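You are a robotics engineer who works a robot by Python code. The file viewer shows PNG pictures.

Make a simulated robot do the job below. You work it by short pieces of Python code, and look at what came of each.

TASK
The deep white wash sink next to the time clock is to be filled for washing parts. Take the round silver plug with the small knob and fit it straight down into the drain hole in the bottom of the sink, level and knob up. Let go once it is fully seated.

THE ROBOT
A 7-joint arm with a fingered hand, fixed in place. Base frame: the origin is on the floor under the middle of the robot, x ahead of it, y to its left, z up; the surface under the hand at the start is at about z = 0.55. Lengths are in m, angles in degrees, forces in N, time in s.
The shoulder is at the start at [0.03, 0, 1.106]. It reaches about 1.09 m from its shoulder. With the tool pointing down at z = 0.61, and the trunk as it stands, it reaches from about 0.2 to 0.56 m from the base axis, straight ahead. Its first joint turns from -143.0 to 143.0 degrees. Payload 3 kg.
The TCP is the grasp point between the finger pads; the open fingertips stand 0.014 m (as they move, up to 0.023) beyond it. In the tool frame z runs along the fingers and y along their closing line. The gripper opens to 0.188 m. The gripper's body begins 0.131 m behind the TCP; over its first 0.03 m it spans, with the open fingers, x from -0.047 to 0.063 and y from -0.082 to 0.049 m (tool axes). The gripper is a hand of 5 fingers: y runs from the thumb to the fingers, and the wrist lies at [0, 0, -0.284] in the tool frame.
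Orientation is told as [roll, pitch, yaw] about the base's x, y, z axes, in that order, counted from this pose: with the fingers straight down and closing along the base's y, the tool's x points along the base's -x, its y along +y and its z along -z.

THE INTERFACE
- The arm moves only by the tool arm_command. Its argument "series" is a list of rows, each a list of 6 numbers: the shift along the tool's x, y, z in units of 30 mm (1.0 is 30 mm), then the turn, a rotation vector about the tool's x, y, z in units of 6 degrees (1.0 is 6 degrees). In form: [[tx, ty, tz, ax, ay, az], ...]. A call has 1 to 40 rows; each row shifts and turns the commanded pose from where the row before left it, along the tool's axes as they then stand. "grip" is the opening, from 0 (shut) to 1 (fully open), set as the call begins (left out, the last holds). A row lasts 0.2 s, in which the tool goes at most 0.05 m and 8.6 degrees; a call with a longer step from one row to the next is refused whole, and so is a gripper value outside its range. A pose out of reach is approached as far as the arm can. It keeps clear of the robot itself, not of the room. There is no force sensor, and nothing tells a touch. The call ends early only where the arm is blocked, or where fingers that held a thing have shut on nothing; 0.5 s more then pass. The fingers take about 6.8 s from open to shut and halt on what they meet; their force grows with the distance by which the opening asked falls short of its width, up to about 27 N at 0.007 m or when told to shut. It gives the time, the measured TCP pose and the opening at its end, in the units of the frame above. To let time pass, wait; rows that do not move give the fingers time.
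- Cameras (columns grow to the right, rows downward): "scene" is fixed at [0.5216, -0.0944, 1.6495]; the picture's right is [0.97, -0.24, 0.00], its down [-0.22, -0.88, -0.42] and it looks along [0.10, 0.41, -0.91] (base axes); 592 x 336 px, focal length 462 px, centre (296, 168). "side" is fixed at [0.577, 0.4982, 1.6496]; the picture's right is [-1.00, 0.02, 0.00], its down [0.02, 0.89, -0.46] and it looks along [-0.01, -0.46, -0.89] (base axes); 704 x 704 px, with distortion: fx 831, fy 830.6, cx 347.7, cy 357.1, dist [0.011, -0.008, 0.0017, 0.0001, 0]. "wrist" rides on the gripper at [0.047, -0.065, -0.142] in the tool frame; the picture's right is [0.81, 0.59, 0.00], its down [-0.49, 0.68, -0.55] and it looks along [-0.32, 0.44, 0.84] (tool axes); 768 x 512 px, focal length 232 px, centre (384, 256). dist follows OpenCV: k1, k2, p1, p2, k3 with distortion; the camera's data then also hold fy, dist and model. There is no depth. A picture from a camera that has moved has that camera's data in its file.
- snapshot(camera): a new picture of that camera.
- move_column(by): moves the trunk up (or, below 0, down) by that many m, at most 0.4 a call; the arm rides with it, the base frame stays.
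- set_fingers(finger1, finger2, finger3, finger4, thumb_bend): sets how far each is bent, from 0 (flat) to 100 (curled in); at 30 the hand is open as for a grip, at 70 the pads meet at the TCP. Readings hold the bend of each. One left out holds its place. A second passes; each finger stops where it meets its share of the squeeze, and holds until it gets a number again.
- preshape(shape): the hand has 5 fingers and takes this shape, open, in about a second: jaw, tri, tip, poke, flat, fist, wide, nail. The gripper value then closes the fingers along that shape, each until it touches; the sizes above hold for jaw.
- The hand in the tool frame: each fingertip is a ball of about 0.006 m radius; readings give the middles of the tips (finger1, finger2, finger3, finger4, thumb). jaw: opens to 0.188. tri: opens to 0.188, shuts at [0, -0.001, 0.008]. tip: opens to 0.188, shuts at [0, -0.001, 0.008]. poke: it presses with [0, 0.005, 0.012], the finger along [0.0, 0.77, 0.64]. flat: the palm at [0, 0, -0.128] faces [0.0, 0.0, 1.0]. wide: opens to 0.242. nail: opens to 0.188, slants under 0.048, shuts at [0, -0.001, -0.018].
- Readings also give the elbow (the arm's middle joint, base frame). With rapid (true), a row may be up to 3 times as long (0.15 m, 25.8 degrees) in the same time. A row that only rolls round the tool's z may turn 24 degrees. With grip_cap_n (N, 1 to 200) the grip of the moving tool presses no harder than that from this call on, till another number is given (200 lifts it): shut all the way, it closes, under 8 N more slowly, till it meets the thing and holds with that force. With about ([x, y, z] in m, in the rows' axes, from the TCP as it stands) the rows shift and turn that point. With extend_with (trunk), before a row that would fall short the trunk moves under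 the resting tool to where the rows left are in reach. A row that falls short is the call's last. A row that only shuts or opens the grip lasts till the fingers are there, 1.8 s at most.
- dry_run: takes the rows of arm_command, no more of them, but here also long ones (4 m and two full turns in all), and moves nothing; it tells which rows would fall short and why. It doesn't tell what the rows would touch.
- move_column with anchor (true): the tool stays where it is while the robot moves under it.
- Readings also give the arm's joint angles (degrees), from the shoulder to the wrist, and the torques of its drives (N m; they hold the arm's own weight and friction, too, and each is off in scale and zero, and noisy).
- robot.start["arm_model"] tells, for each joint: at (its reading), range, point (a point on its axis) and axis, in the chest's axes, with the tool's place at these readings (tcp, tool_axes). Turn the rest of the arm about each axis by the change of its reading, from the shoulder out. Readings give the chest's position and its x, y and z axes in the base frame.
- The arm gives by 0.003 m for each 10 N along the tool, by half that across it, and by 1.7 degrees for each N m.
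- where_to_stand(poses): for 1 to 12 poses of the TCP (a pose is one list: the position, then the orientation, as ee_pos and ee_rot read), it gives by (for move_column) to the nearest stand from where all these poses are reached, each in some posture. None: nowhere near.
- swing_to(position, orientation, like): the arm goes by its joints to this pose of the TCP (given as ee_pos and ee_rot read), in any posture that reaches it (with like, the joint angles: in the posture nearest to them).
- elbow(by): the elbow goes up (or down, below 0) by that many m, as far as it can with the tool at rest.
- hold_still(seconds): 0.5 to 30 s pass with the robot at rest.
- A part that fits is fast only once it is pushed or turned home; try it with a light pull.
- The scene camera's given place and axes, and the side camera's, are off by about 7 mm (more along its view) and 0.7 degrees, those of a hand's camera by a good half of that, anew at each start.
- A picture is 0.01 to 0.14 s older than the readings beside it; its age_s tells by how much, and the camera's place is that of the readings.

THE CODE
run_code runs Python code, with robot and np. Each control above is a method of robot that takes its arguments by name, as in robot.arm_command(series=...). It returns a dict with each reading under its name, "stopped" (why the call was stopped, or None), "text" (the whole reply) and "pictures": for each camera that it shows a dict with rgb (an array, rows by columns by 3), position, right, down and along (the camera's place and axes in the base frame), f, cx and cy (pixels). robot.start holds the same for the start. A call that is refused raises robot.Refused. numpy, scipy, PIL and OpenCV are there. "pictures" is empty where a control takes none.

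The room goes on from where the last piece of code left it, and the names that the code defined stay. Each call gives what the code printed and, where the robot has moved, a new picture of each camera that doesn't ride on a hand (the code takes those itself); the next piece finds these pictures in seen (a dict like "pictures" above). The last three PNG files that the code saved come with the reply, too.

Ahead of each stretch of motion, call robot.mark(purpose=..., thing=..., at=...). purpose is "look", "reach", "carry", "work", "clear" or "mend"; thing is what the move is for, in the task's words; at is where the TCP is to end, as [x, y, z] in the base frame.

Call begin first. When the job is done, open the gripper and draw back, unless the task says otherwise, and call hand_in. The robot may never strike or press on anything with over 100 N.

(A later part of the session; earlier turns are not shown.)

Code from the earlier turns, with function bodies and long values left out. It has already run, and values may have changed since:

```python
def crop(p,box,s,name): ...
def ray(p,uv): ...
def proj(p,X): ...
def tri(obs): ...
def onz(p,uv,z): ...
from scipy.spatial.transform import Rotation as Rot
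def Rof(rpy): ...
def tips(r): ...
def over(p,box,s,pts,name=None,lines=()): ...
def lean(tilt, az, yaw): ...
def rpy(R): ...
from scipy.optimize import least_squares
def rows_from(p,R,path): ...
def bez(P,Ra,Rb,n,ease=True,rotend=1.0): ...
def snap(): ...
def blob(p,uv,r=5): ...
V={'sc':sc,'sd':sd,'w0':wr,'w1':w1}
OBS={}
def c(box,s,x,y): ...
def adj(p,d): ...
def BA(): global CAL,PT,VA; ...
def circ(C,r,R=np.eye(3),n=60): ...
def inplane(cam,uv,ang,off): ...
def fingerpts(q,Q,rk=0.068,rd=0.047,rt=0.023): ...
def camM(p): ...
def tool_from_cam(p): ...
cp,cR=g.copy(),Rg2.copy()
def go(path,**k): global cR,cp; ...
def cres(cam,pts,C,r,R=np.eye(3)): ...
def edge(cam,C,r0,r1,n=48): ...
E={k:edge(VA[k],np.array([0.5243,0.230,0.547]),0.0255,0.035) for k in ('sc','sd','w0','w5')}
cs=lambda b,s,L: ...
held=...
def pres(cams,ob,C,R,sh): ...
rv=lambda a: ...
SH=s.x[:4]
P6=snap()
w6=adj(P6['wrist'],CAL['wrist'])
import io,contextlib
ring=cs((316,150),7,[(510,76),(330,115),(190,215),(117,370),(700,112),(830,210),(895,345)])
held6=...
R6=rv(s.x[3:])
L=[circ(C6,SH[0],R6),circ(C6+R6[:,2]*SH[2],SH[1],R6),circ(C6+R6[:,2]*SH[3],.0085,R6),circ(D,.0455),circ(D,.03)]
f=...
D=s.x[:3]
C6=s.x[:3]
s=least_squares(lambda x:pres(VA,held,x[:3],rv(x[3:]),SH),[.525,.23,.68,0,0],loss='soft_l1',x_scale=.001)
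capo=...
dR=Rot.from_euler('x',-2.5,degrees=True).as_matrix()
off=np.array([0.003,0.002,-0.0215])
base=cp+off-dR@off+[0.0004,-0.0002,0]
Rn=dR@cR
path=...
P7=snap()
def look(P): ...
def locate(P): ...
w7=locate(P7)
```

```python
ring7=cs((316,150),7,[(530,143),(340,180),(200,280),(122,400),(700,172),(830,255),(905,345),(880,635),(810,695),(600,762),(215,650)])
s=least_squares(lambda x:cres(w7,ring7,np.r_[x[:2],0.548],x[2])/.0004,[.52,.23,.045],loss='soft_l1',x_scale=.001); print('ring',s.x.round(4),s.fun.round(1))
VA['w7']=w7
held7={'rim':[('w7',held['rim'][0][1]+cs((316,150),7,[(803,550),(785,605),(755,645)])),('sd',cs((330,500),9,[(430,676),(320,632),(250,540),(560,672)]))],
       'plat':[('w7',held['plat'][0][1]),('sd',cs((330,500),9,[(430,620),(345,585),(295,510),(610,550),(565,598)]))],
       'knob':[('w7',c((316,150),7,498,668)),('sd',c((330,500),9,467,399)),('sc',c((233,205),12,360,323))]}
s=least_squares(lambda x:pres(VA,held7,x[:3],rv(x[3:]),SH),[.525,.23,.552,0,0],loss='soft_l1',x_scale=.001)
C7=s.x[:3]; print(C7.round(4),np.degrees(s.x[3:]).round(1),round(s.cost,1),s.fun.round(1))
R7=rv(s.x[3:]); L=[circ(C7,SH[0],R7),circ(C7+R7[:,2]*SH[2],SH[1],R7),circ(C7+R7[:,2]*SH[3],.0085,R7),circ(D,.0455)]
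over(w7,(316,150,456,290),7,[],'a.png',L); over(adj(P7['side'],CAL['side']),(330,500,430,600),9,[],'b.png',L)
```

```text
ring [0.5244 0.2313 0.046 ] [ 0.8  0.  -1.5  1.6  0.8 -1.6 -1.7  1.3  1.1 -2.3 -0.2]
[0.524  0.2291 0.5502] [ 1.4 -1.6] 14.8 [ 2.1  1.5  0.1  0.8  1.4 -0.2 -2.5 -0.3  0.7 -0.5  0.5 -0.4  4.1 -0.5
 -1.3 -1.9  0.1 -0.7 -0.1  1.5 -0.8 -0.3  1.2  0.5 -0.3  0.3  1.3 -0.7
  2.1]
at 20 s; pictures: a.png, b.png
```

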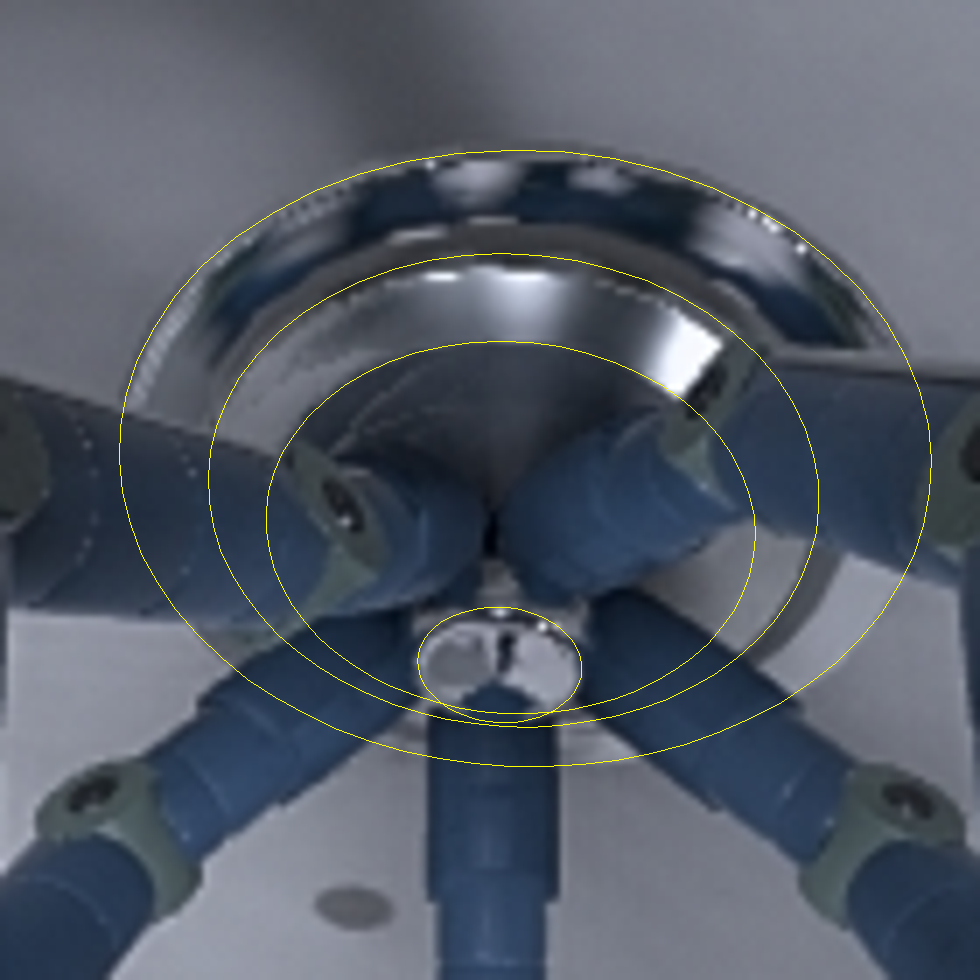

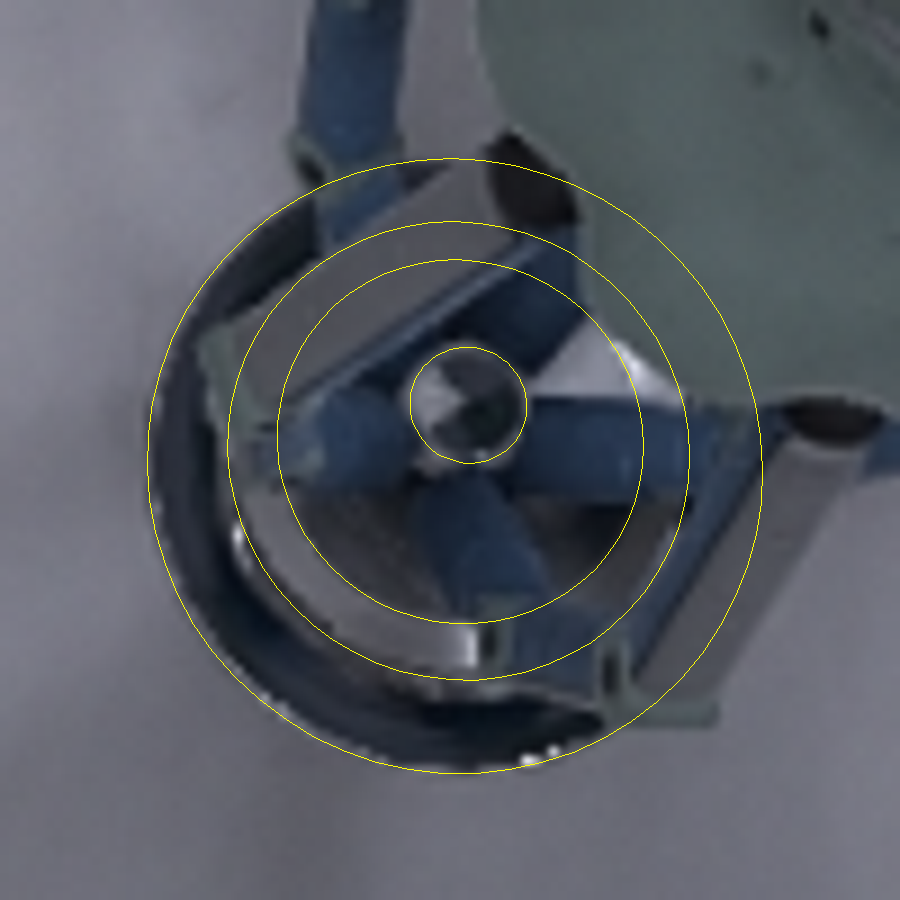

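```python
b=cp+[-0.0002,0.0019,0]
path=[(cp+[-0.0001,0.001,0.0005],cR),(b+[0,0,0.0005],cR),(b+[0,0,-0.001],cR),(b+[0,0,-0.002],cR),(b+[0,0,-0.003],cR),(b+[0,0,-0.004],cR)]
d=robot.dry_run(series=rows_from(cp,cR,path)); print(d['text'])
if d['text'].startswith('every'):
    robot.mark(purpose='work',thing='round silver plug into the drain hole',at=path[-1][0].tolist())
    r8=go(path); P8=snap(); w8=locate(P8); look(P8)
```

```text
every row is in reach
fingertips at the last pose, as now bent (base frame): [[0.514, 0.234, 0.558], [0.524, 0.244, 0.562], [0.535, 0.235, 0.565], [0.531, 0.221, 0.563], [0.518, 0.221, 0.559]]
t: 22.0
ee_pos: [0.5215, 0.227, 0.5742]
ee_rot: [12.2, -12.3, -35.6]
finger_gap: 0.0166
shape: jaw
bend: [68.0, 67.0, 68.0, 68.0, 66.0]
fingertips: [[0.0114, -0.0041, 0.0077], [0.0078, 0.0111, 0.0066], [-0.0074, 0.0096, 0.0067], [-0.012, -0.004, 0.0074], [-0.0005, -0.0118, 0.0064]]
joint angles: [-47.3, 37.2, 11.5, 12.3, 36.2, 1.8, -64.2]
joint torques: [-1.84, -2.13, -3.78, 1.46, -0.06, 2.6, 0.07]
elbow: [0.3537, 0.2058, 1.0662]
joints allow a turn about the tool's z of: [240.0, -220.0]
trunk travel left (down, up): [-0.214, 0.276]
chest position: [0.0001, -0.0007, 1.1907]
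chest axes: [[1.0, 0.0, 0.0007], [0.0, 1.0, 0.0004], [-0.0007, -0.0004, 1.0]]
aim [0.5205 0.2289 0.5681] [ 12.2 -12.  -35.9]
seen tcp [0.5218 0.2277 0.572 ] [ 12.2 -12.3 -35.9] 0.6
at 22 s; pictures: scene, side, a.png, b.png, c.png
```

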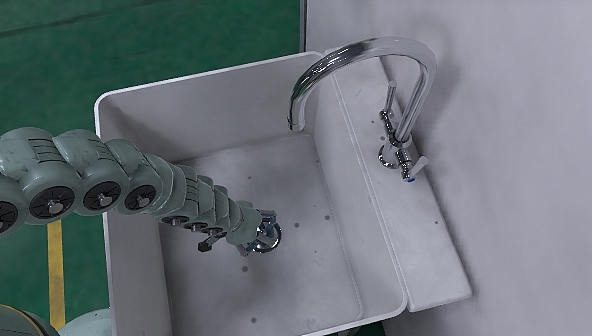

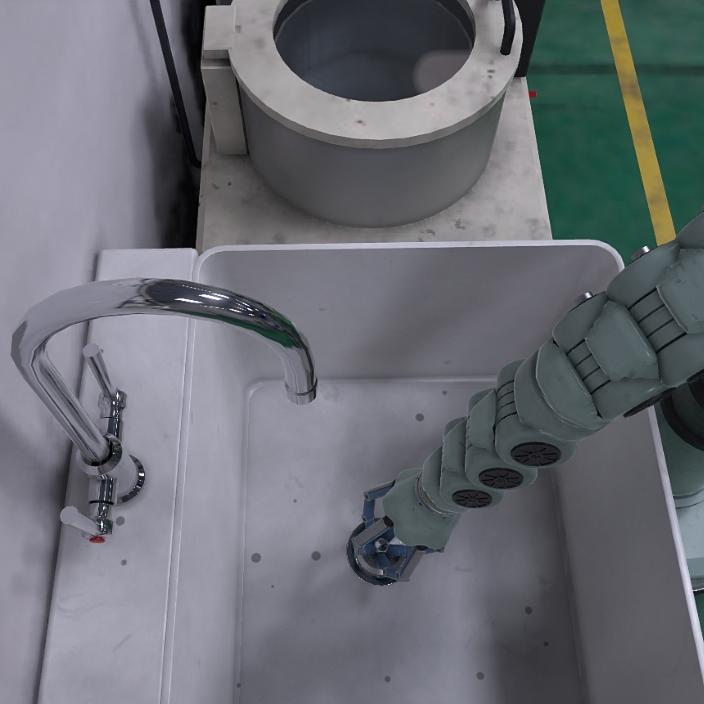

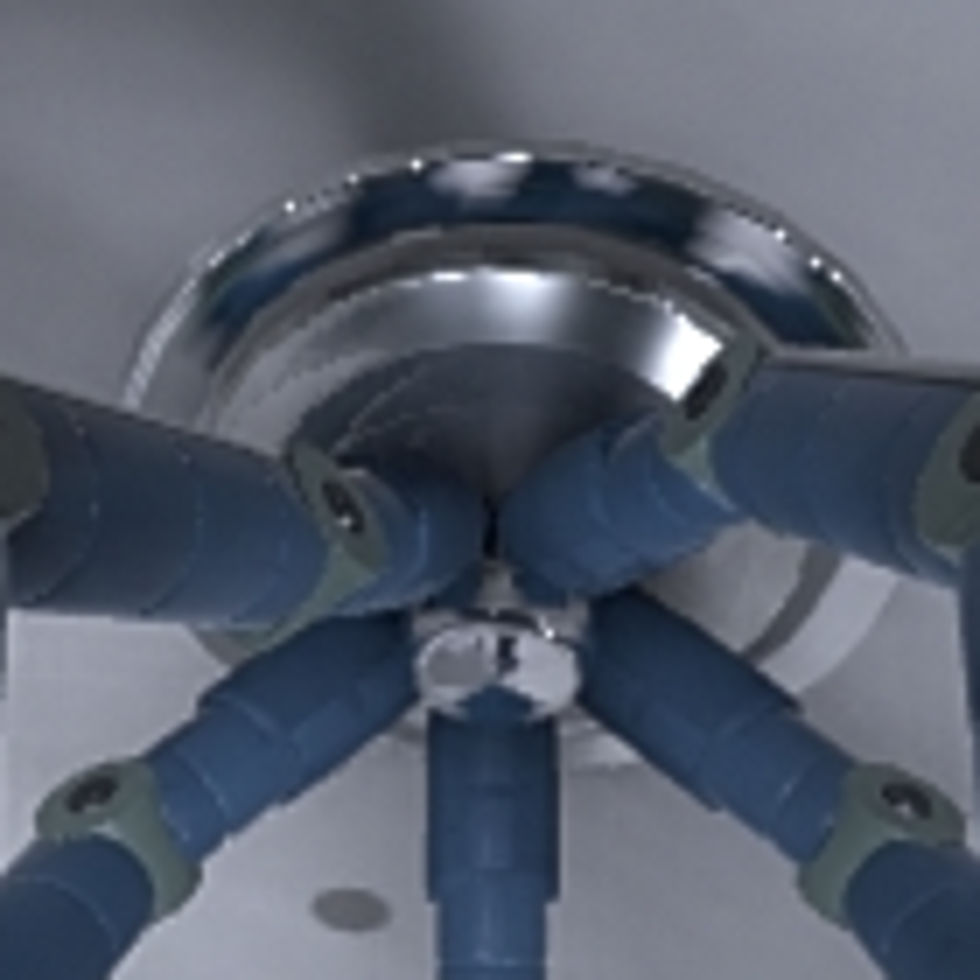

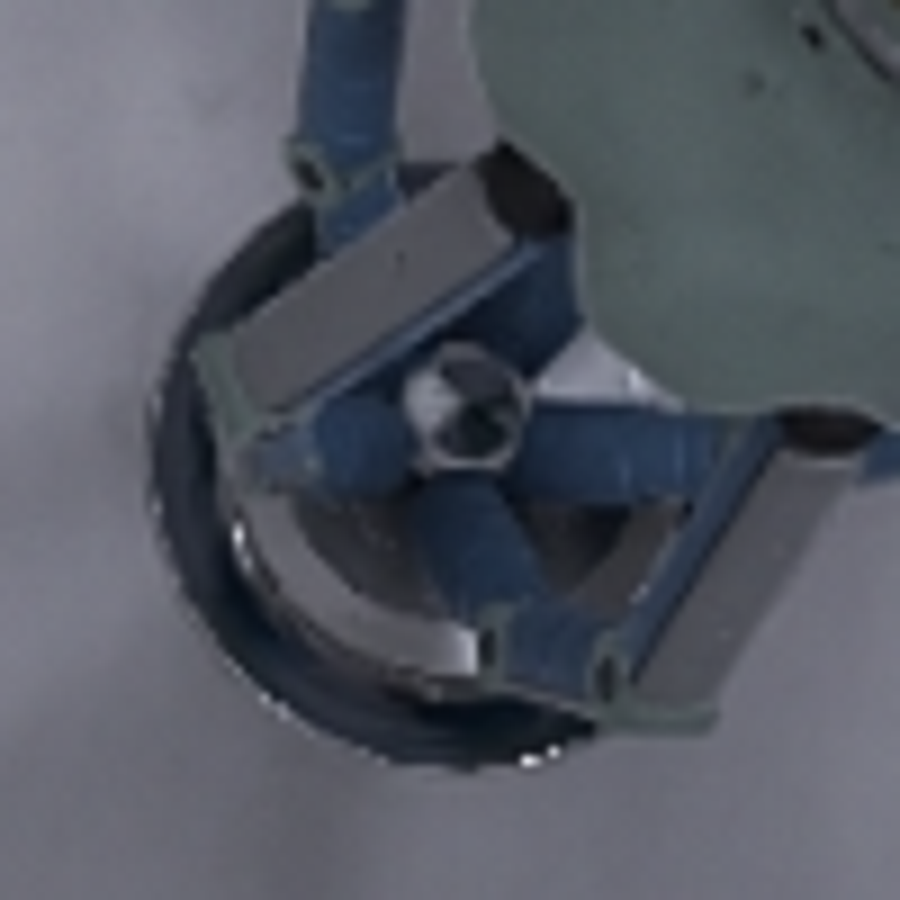

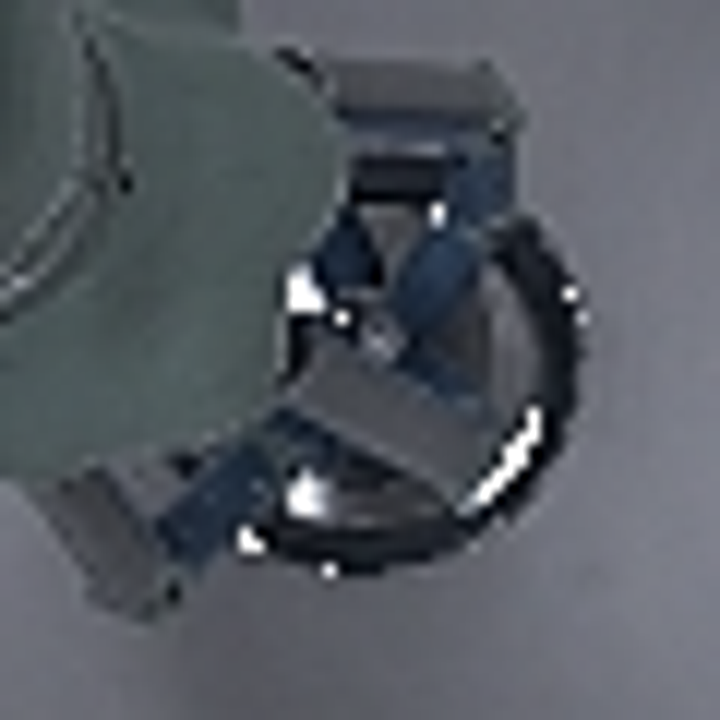

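```python
path=[(np.r_[cp[:2],z],cR) for z in (0.571,0.5735,0.5752,0.5762)]
robot.mark(purpose='work',thing='round silver plug, light pull to check the fit',at=path[-1][0].tolist())
r9=go(path); P9=snap(); w9=locate(P9); look(P9)
```

```text
t: 23.3
ee_pos: [0.5232, 0.2304, 0.5753]
ee_rot: [12.4, -12.2, -35.8]
finger_gap: 0.0159
shape: jaw
bend: [68.0, 67.0, 68.0, 68.0, 67.0]
fingertips: [[0.0114, -0.0041, 0.0077], [0.0078, 0.0111, 0.0066], [-0.0074, 0.0096, 0.0067], [-0.012, -0.004, 0.0074], [-0.0002, -0.0115, 0.008]]
joint angles: [-45.8, 36.8, 10.7, 12.7, 36.2, 1.4, -64.7]
joint torques: [0.44, -15.78, 1.42, -2.76, -0.13, -0.38, -0.01]
elbow: [0.3565, 0.2014, 1.0691]
joints allow a turn about the tool's z of: [250.0, -230.0]
trunk travel left (down, up): [-0.214, 0.276]
chest position: [-0.0004, -0.0007, 1.1904]
chest axes: [[1.0, 0.0, 0.0], [0.0, 1.0, 0.0], [0.0, 0.0, 1.0]]
aim [0.5205 0.2289 0.5762] [ 12.2 -12.  -35.9]
seen tcp [0.5233 0.2296 0.5753] [ 12.3 -12.2 -35.9] 0.1
at 23 s; pictures: scene, side, a.png, b.png, c.png
```

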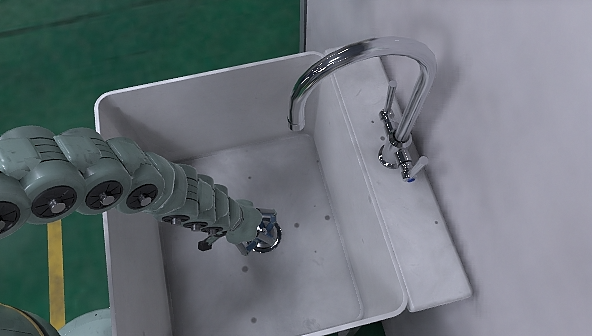

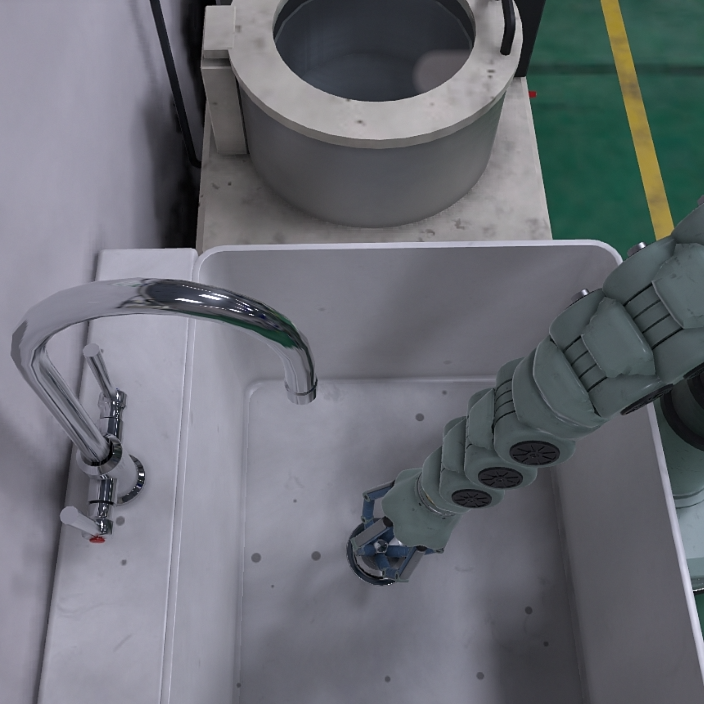

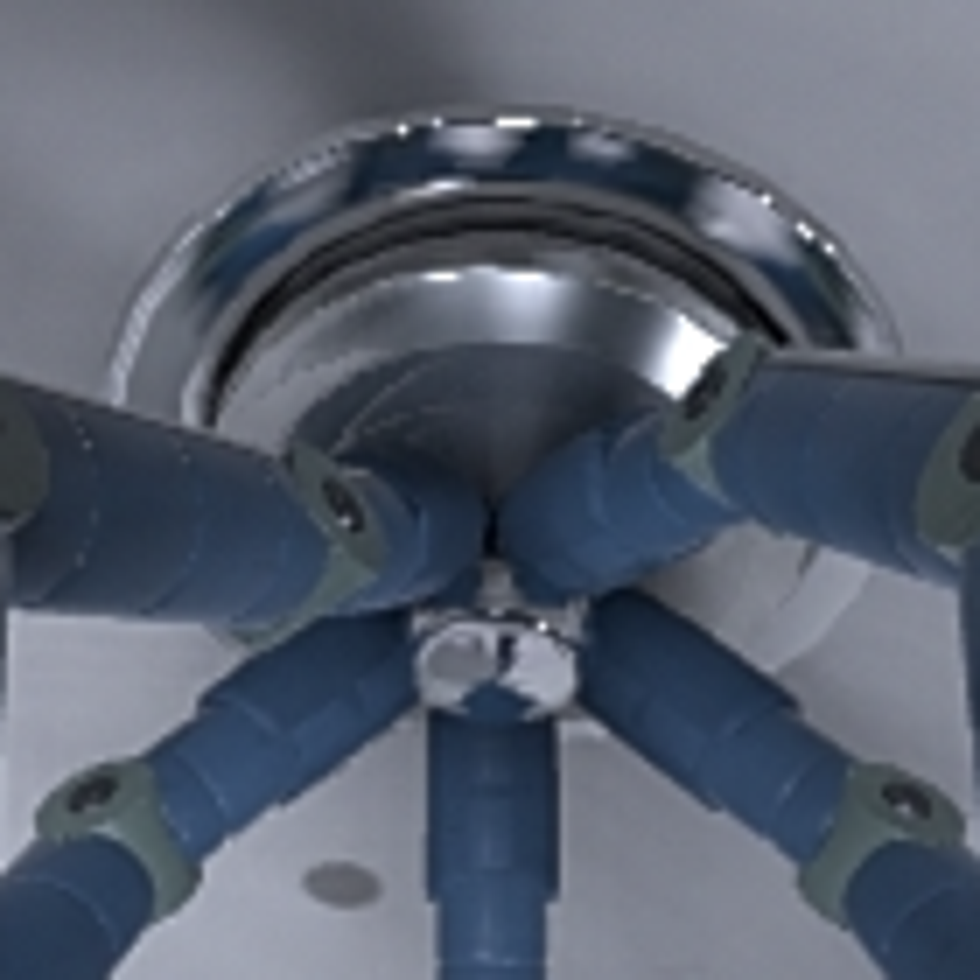

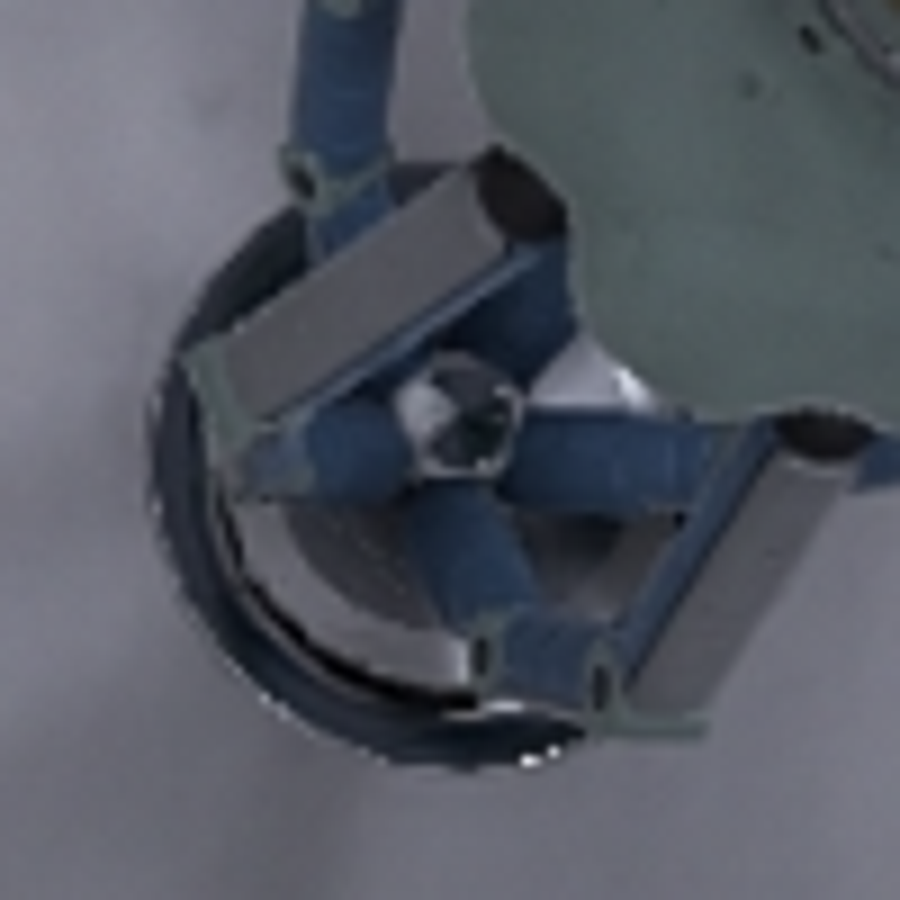

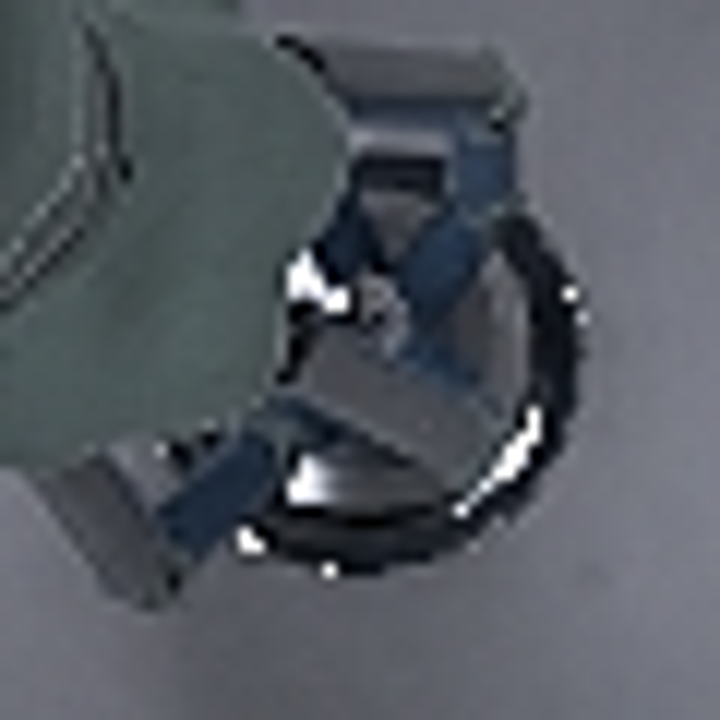

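```python
b=cp+[-0.0012,-0.0006,0]
path=[(b,cR),(b+[0,0,-0.0005],cR)]+[(np.r_[b[:2],z],cR) for z in (0.5745,0.5733,0.572,0.571)]
robot.mark(purpose='work',thing='round silver plug into the drain hole',at=path[-1][0].tolist())
r10=go(path); P10=snap(); w10=locate(P10); look(P10)
```

```text
t: 25.1
ee_pos: [0.522, 0.2286, 0.5731]
ee_rot: [12.4, -12.3, -35.8]
finger_gap: 0.0163
shape: jaw
bend: [68.0, 67.0, 68.0, 68.0, 67.0]
fingertips: [[0.0114, -0.0041, 0.0077], [0.0078, 0.0111, 0.0066], [-0.0074, 0.0096, 0.0067], [-0.012, -0.004, 0.0074], [-0.0002, -0.0115, 0.008]]
joint angles: [-45.2, 37.0, 10.4, 12.6, 36.3, 1.3, -64.7]
joint torques: [1.45, -6.03, 1.95, 1.51, -0.26, 0.54, -0.1]
elbow: [0.3558, 0.2022, 1.0639]
joints allow a turn about the tool's z of: [250.0, -220.0]
trunk travel left (down, up): [-0.214, 0.276]
chest position: [-0.0006, -0.0008, 1.1904]
chest axes: [[1.0, 0.0, 0.0002], [0.0, 1.0, 0.0001], [-0.0002, -0.0001, 1.0]]
aim [0.5193 0.2283 0.571 ] [ 12.2 -12.  -35.9]
seen tcp [0.5221 0.2283 0.5722] [ 12.4 -12.3 -36. ] 0.3
at 25 s; pictures: scene, side, a.png, b.png, c.png
```

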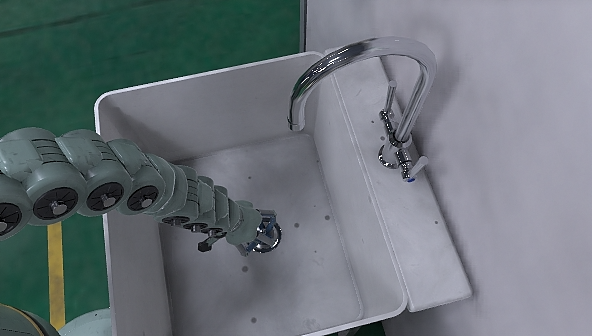

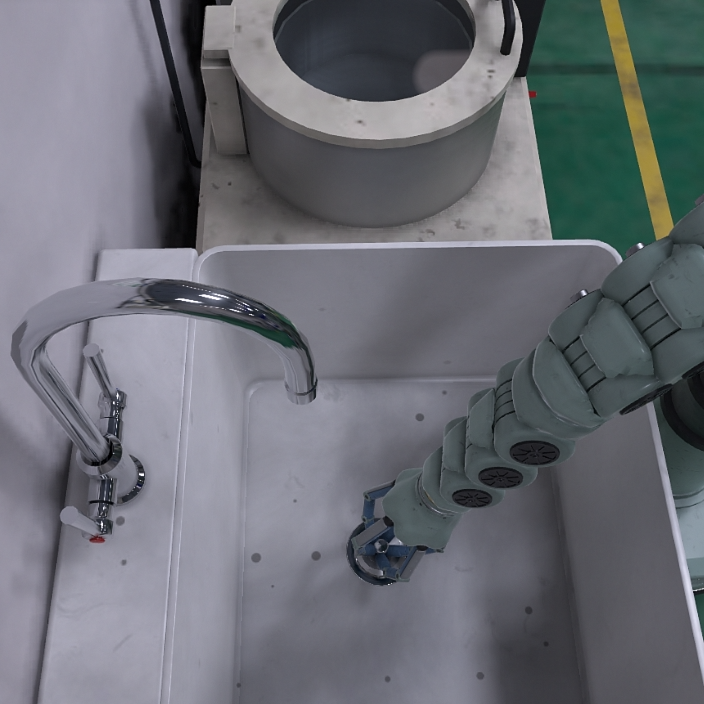

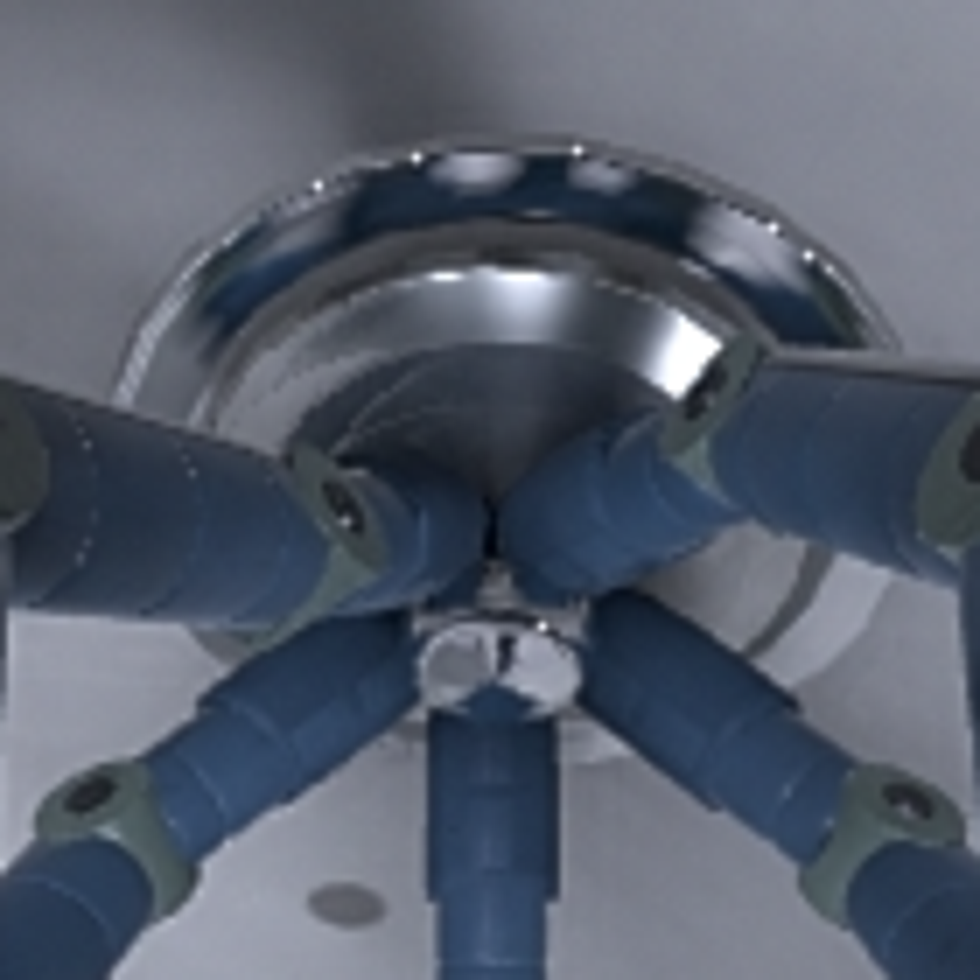

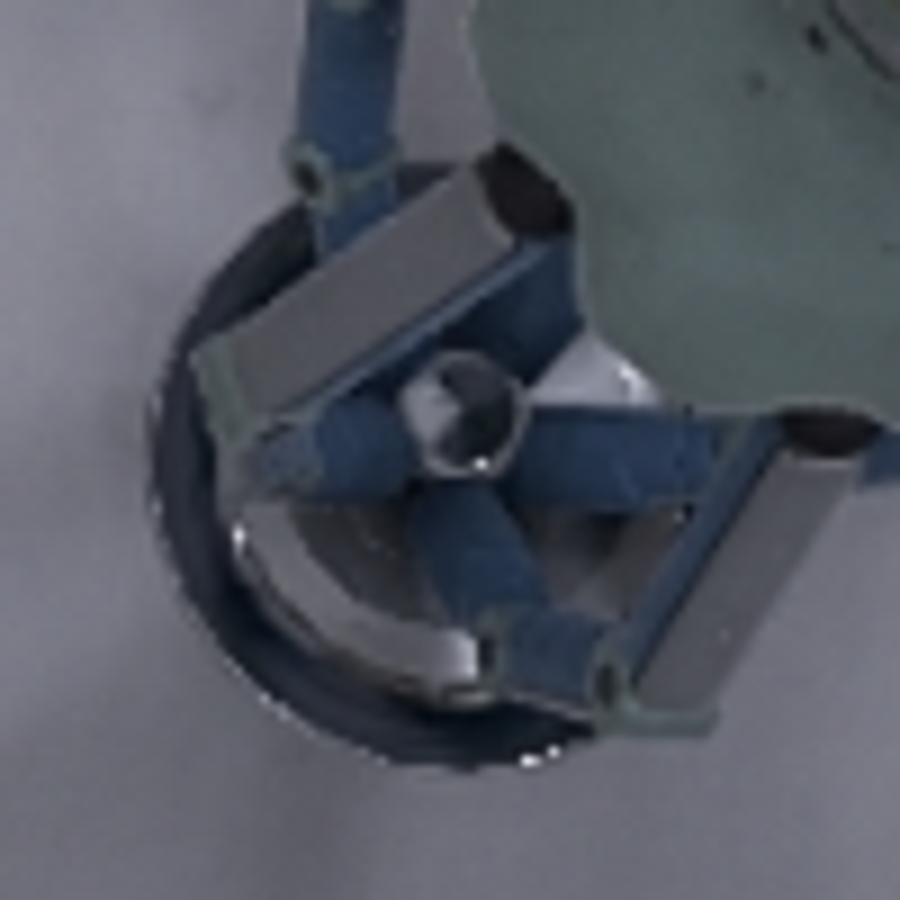

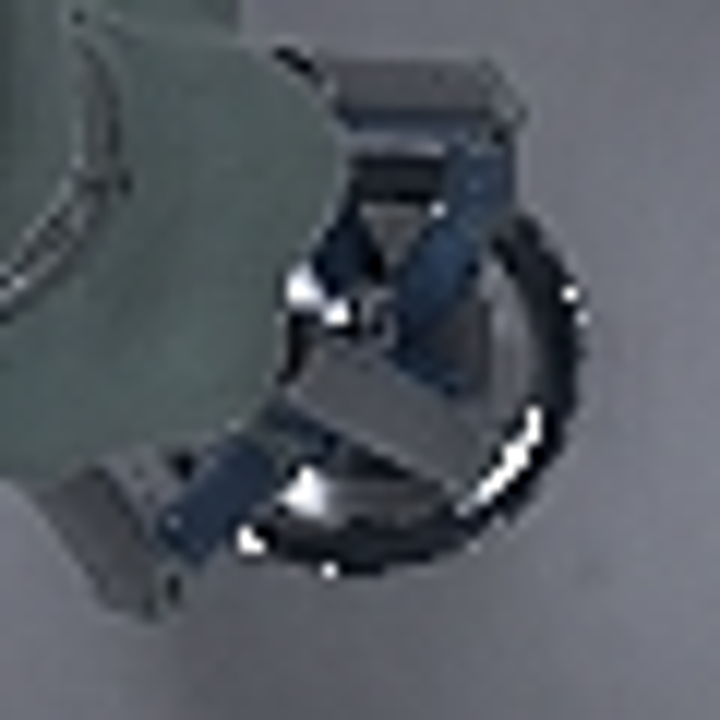

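```python
path=[(np.r_[cp[:2],z],cR) for z in (0.569,0.567,0.5655,0.5645,0.5645)]
print(robot.dry_run(series=rows_from(cp,cR,path))['text'][:120])
robot.mark(purpose='work',thing='round silver plug, press home',at=path[-1][0].tolist())
r11=go(path); P11=snap(); w11=locate(P11); look(P11)
```

```text
every row is in reach
fingertips at the last pose, as now bent (base frame): [[0.513, 0.233, 0.555], [0.523, 0.243, 0.55
t: 26.3
ee_pos: [0.5224, 0.2285, 0.5717]
ee_rot: [12.3, -12.4, -35.9]
finger_gap: 0.018
shape: jaw
bend: [68.0, 67.0, 68.0, 68.0, 66.0]
fingertips: [[0.0105, -0.0034, 0.0066], [0.0078, 0.0111, 0.0066], [-0.0074, 0.0096, 0.0067], [-0.0109, -0.0043, 0.0074], [-0.0002, -0.0122, 0.0051]]
joint angles: [-44.9, 37.1, 10.1, 12.4, 29.3, 1.4, -57.4]
joint torques: [-0.67, 7.24, -2.81, 6.77, -0.03, 3.59, 0.08]
elbow: [0.3573, 0.2056, 1.0677]
joints allow a turn about the tool's z of: [230.0, -220.0]
trunk travel left (down, up): [-0.214, 0.276]
chest position: [0.0, 0.0004, 1.1915]
chest axes: [[1.0, 0.0, 0.0009], [0.0, 1.0, 0.0004], [-0.0009, -0.0004, 1.0]]
aim [0.5193 0.2283 0.5645] [ 12.2 -12.  -35.9]
seen tcp [0.5223 0.2284 0.5713] [ 12.3 -12.3 -36. ] 0.3
at 26 s; pictures: scene, side, a.png, b.png, c.png
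```

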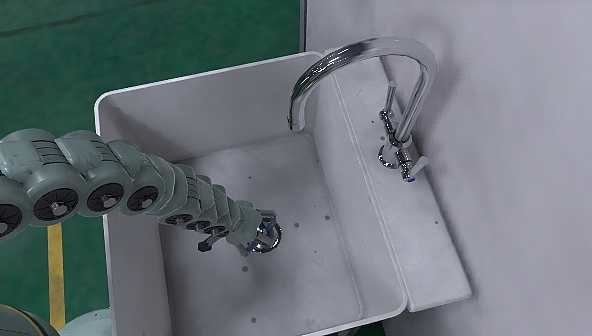

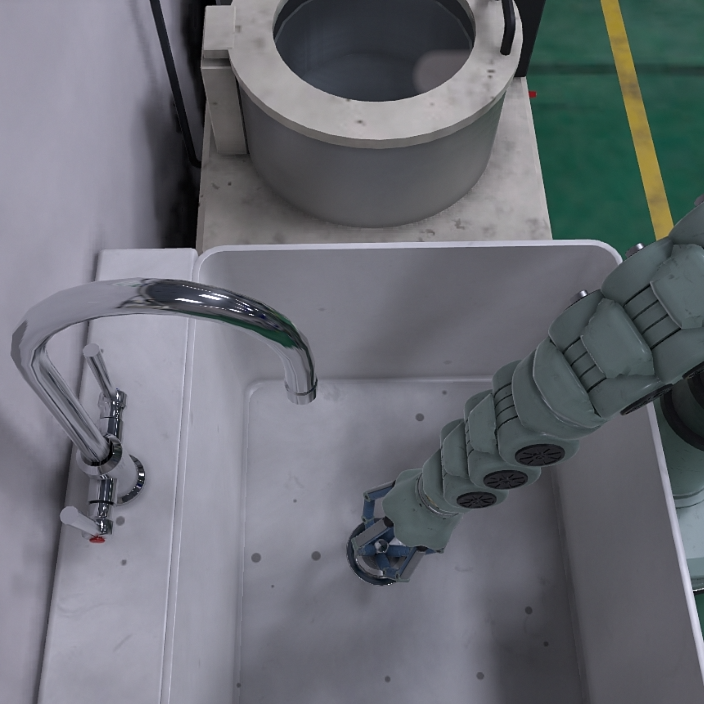

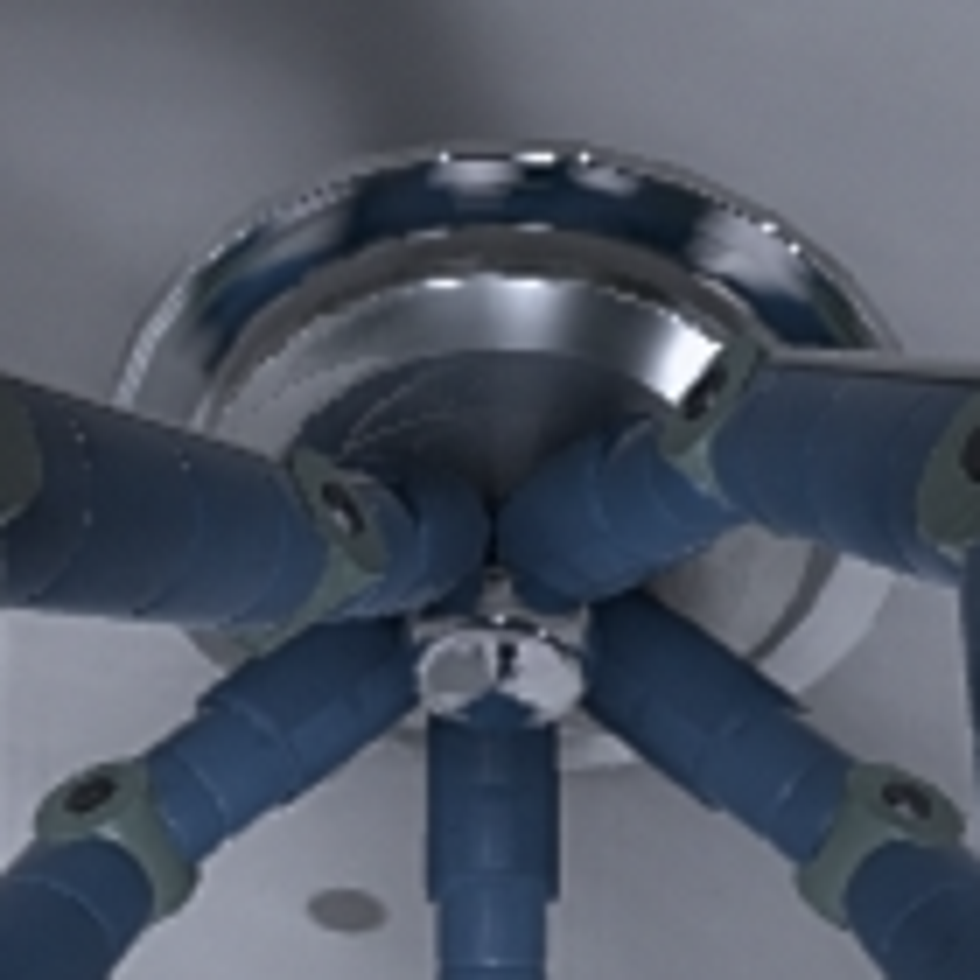

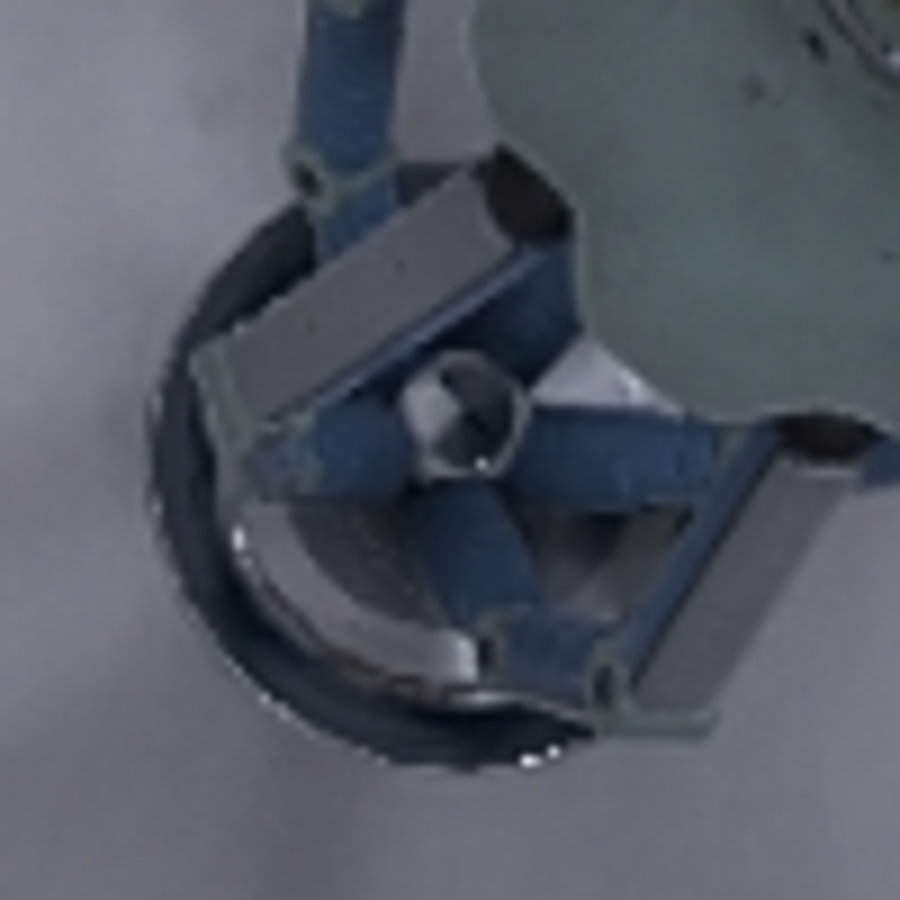

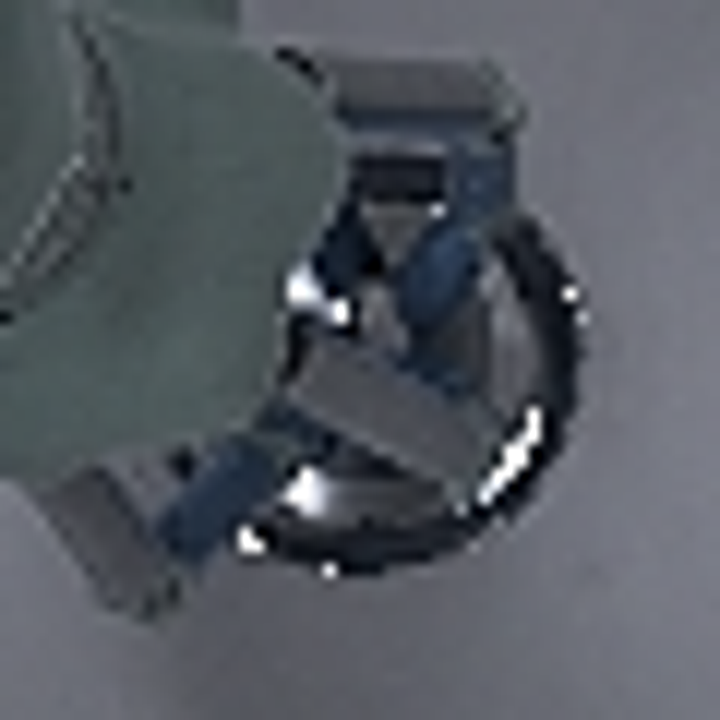

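```python
robot.mark(purpose='clear',thing='round silver plug',at=[float(cp[0]),float(cp[1]),0.5775])
_=go([(np.r_[cp[:2],z],cR) for z in (0.568,0.5715,0.5732)])
r12=go([(np.r_[cp[:2],z],cR) for z in (0.5739,0.5747,0.5755,0.5763,0.577,0.5775)],grip=0.21)
P12=snap(); w12=locate(P12); look(P12)
```

```text
t: 27.3
ee_pos: [0.5213, 0.2283, 0.5738]
ee_rot: [12.4, -12.2, -35.7]
finger_gap: 0.0176
shape: jaw
bend: [68.0, 67.0, 68.0, 68.0, 66.0]
fingertips: [[0.0106, -0.003, 0.0059], [0.0078, 0.0111, 0.0066], [-0.0074, 0.0096, 0.0067], [-0.0119, -0.0039, 0.007], [-0.0002, -0.0122, 0.0051]]
joint angles: [-43.6, 36.8, 9.4, 12.8, 29.3, 1.0, -57.7]
joint torques: [0.17, -15.71, 0.34, -1.84, -0.24, -0.72, 0.03]
elbow: [0.3604, 0.2036, 1.0704]
joints allow a turn about the tool's z of: [250.0, -220.0]
trunk travel left (down, up): [-0.214, 0.276]
chest position: [0.0003, -0.0001, 1.1902]
chest axes: [[1.0, 0.0, 0.0], [0.0, 1.0, 0.0], [0.0, 0.0, 1.0]]
aim [0.5193 0.2283 0.5732] [ 12.2 -12.  -35.9]
t: 29.9
ee_pos: [0.5225, 0.2286, 0.5788]
ee_rot: [12.4, -12.3, -35.7]
finger_gap: 0.0399
shape: jaw
bend: [65.0, 65.0, 64.0, 64.0, 61.0]
fingertips: [[0.0191, -0.0063, 0.0058], [0.0106, 0.0158, 0.0056], [-0.0126, 0.016, 0.006], [-0.0199, -0.0057, 0.0063], [-0.0004, -0.0247, 0.0063]]
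joint angles: [-43.3, 36.4, 9.3, 13.2, 29.0, 0.8, -57.9]
joint torques: [-0.35, -13.05, 0.14, -0.68, -0.18, 0.99, 0.0]
elbow: [0.3596, 0.2012, 1.0731]
joints allow a turn about the tool's z of: [250.0, -220.0]
trunk travel left (down, up): [-0.214, 0.276]
chest position: [0.0003, -0.0001, 1.1903]
chest axes: [[1.0, 0.0, 0.0], [0.0, 1.0, 0.0], [0.0, 0.0, 1.0]]
aim [0.5193 0.2283 0.5775] [ 12.2 -12.  -35.9]
seen tcp [0.5218 0.2279 0.5771] [ 12.5 -12.3 -36. ] 2.3
at 30 s; pictures: scene, side, a.png, b.png, c.png
```

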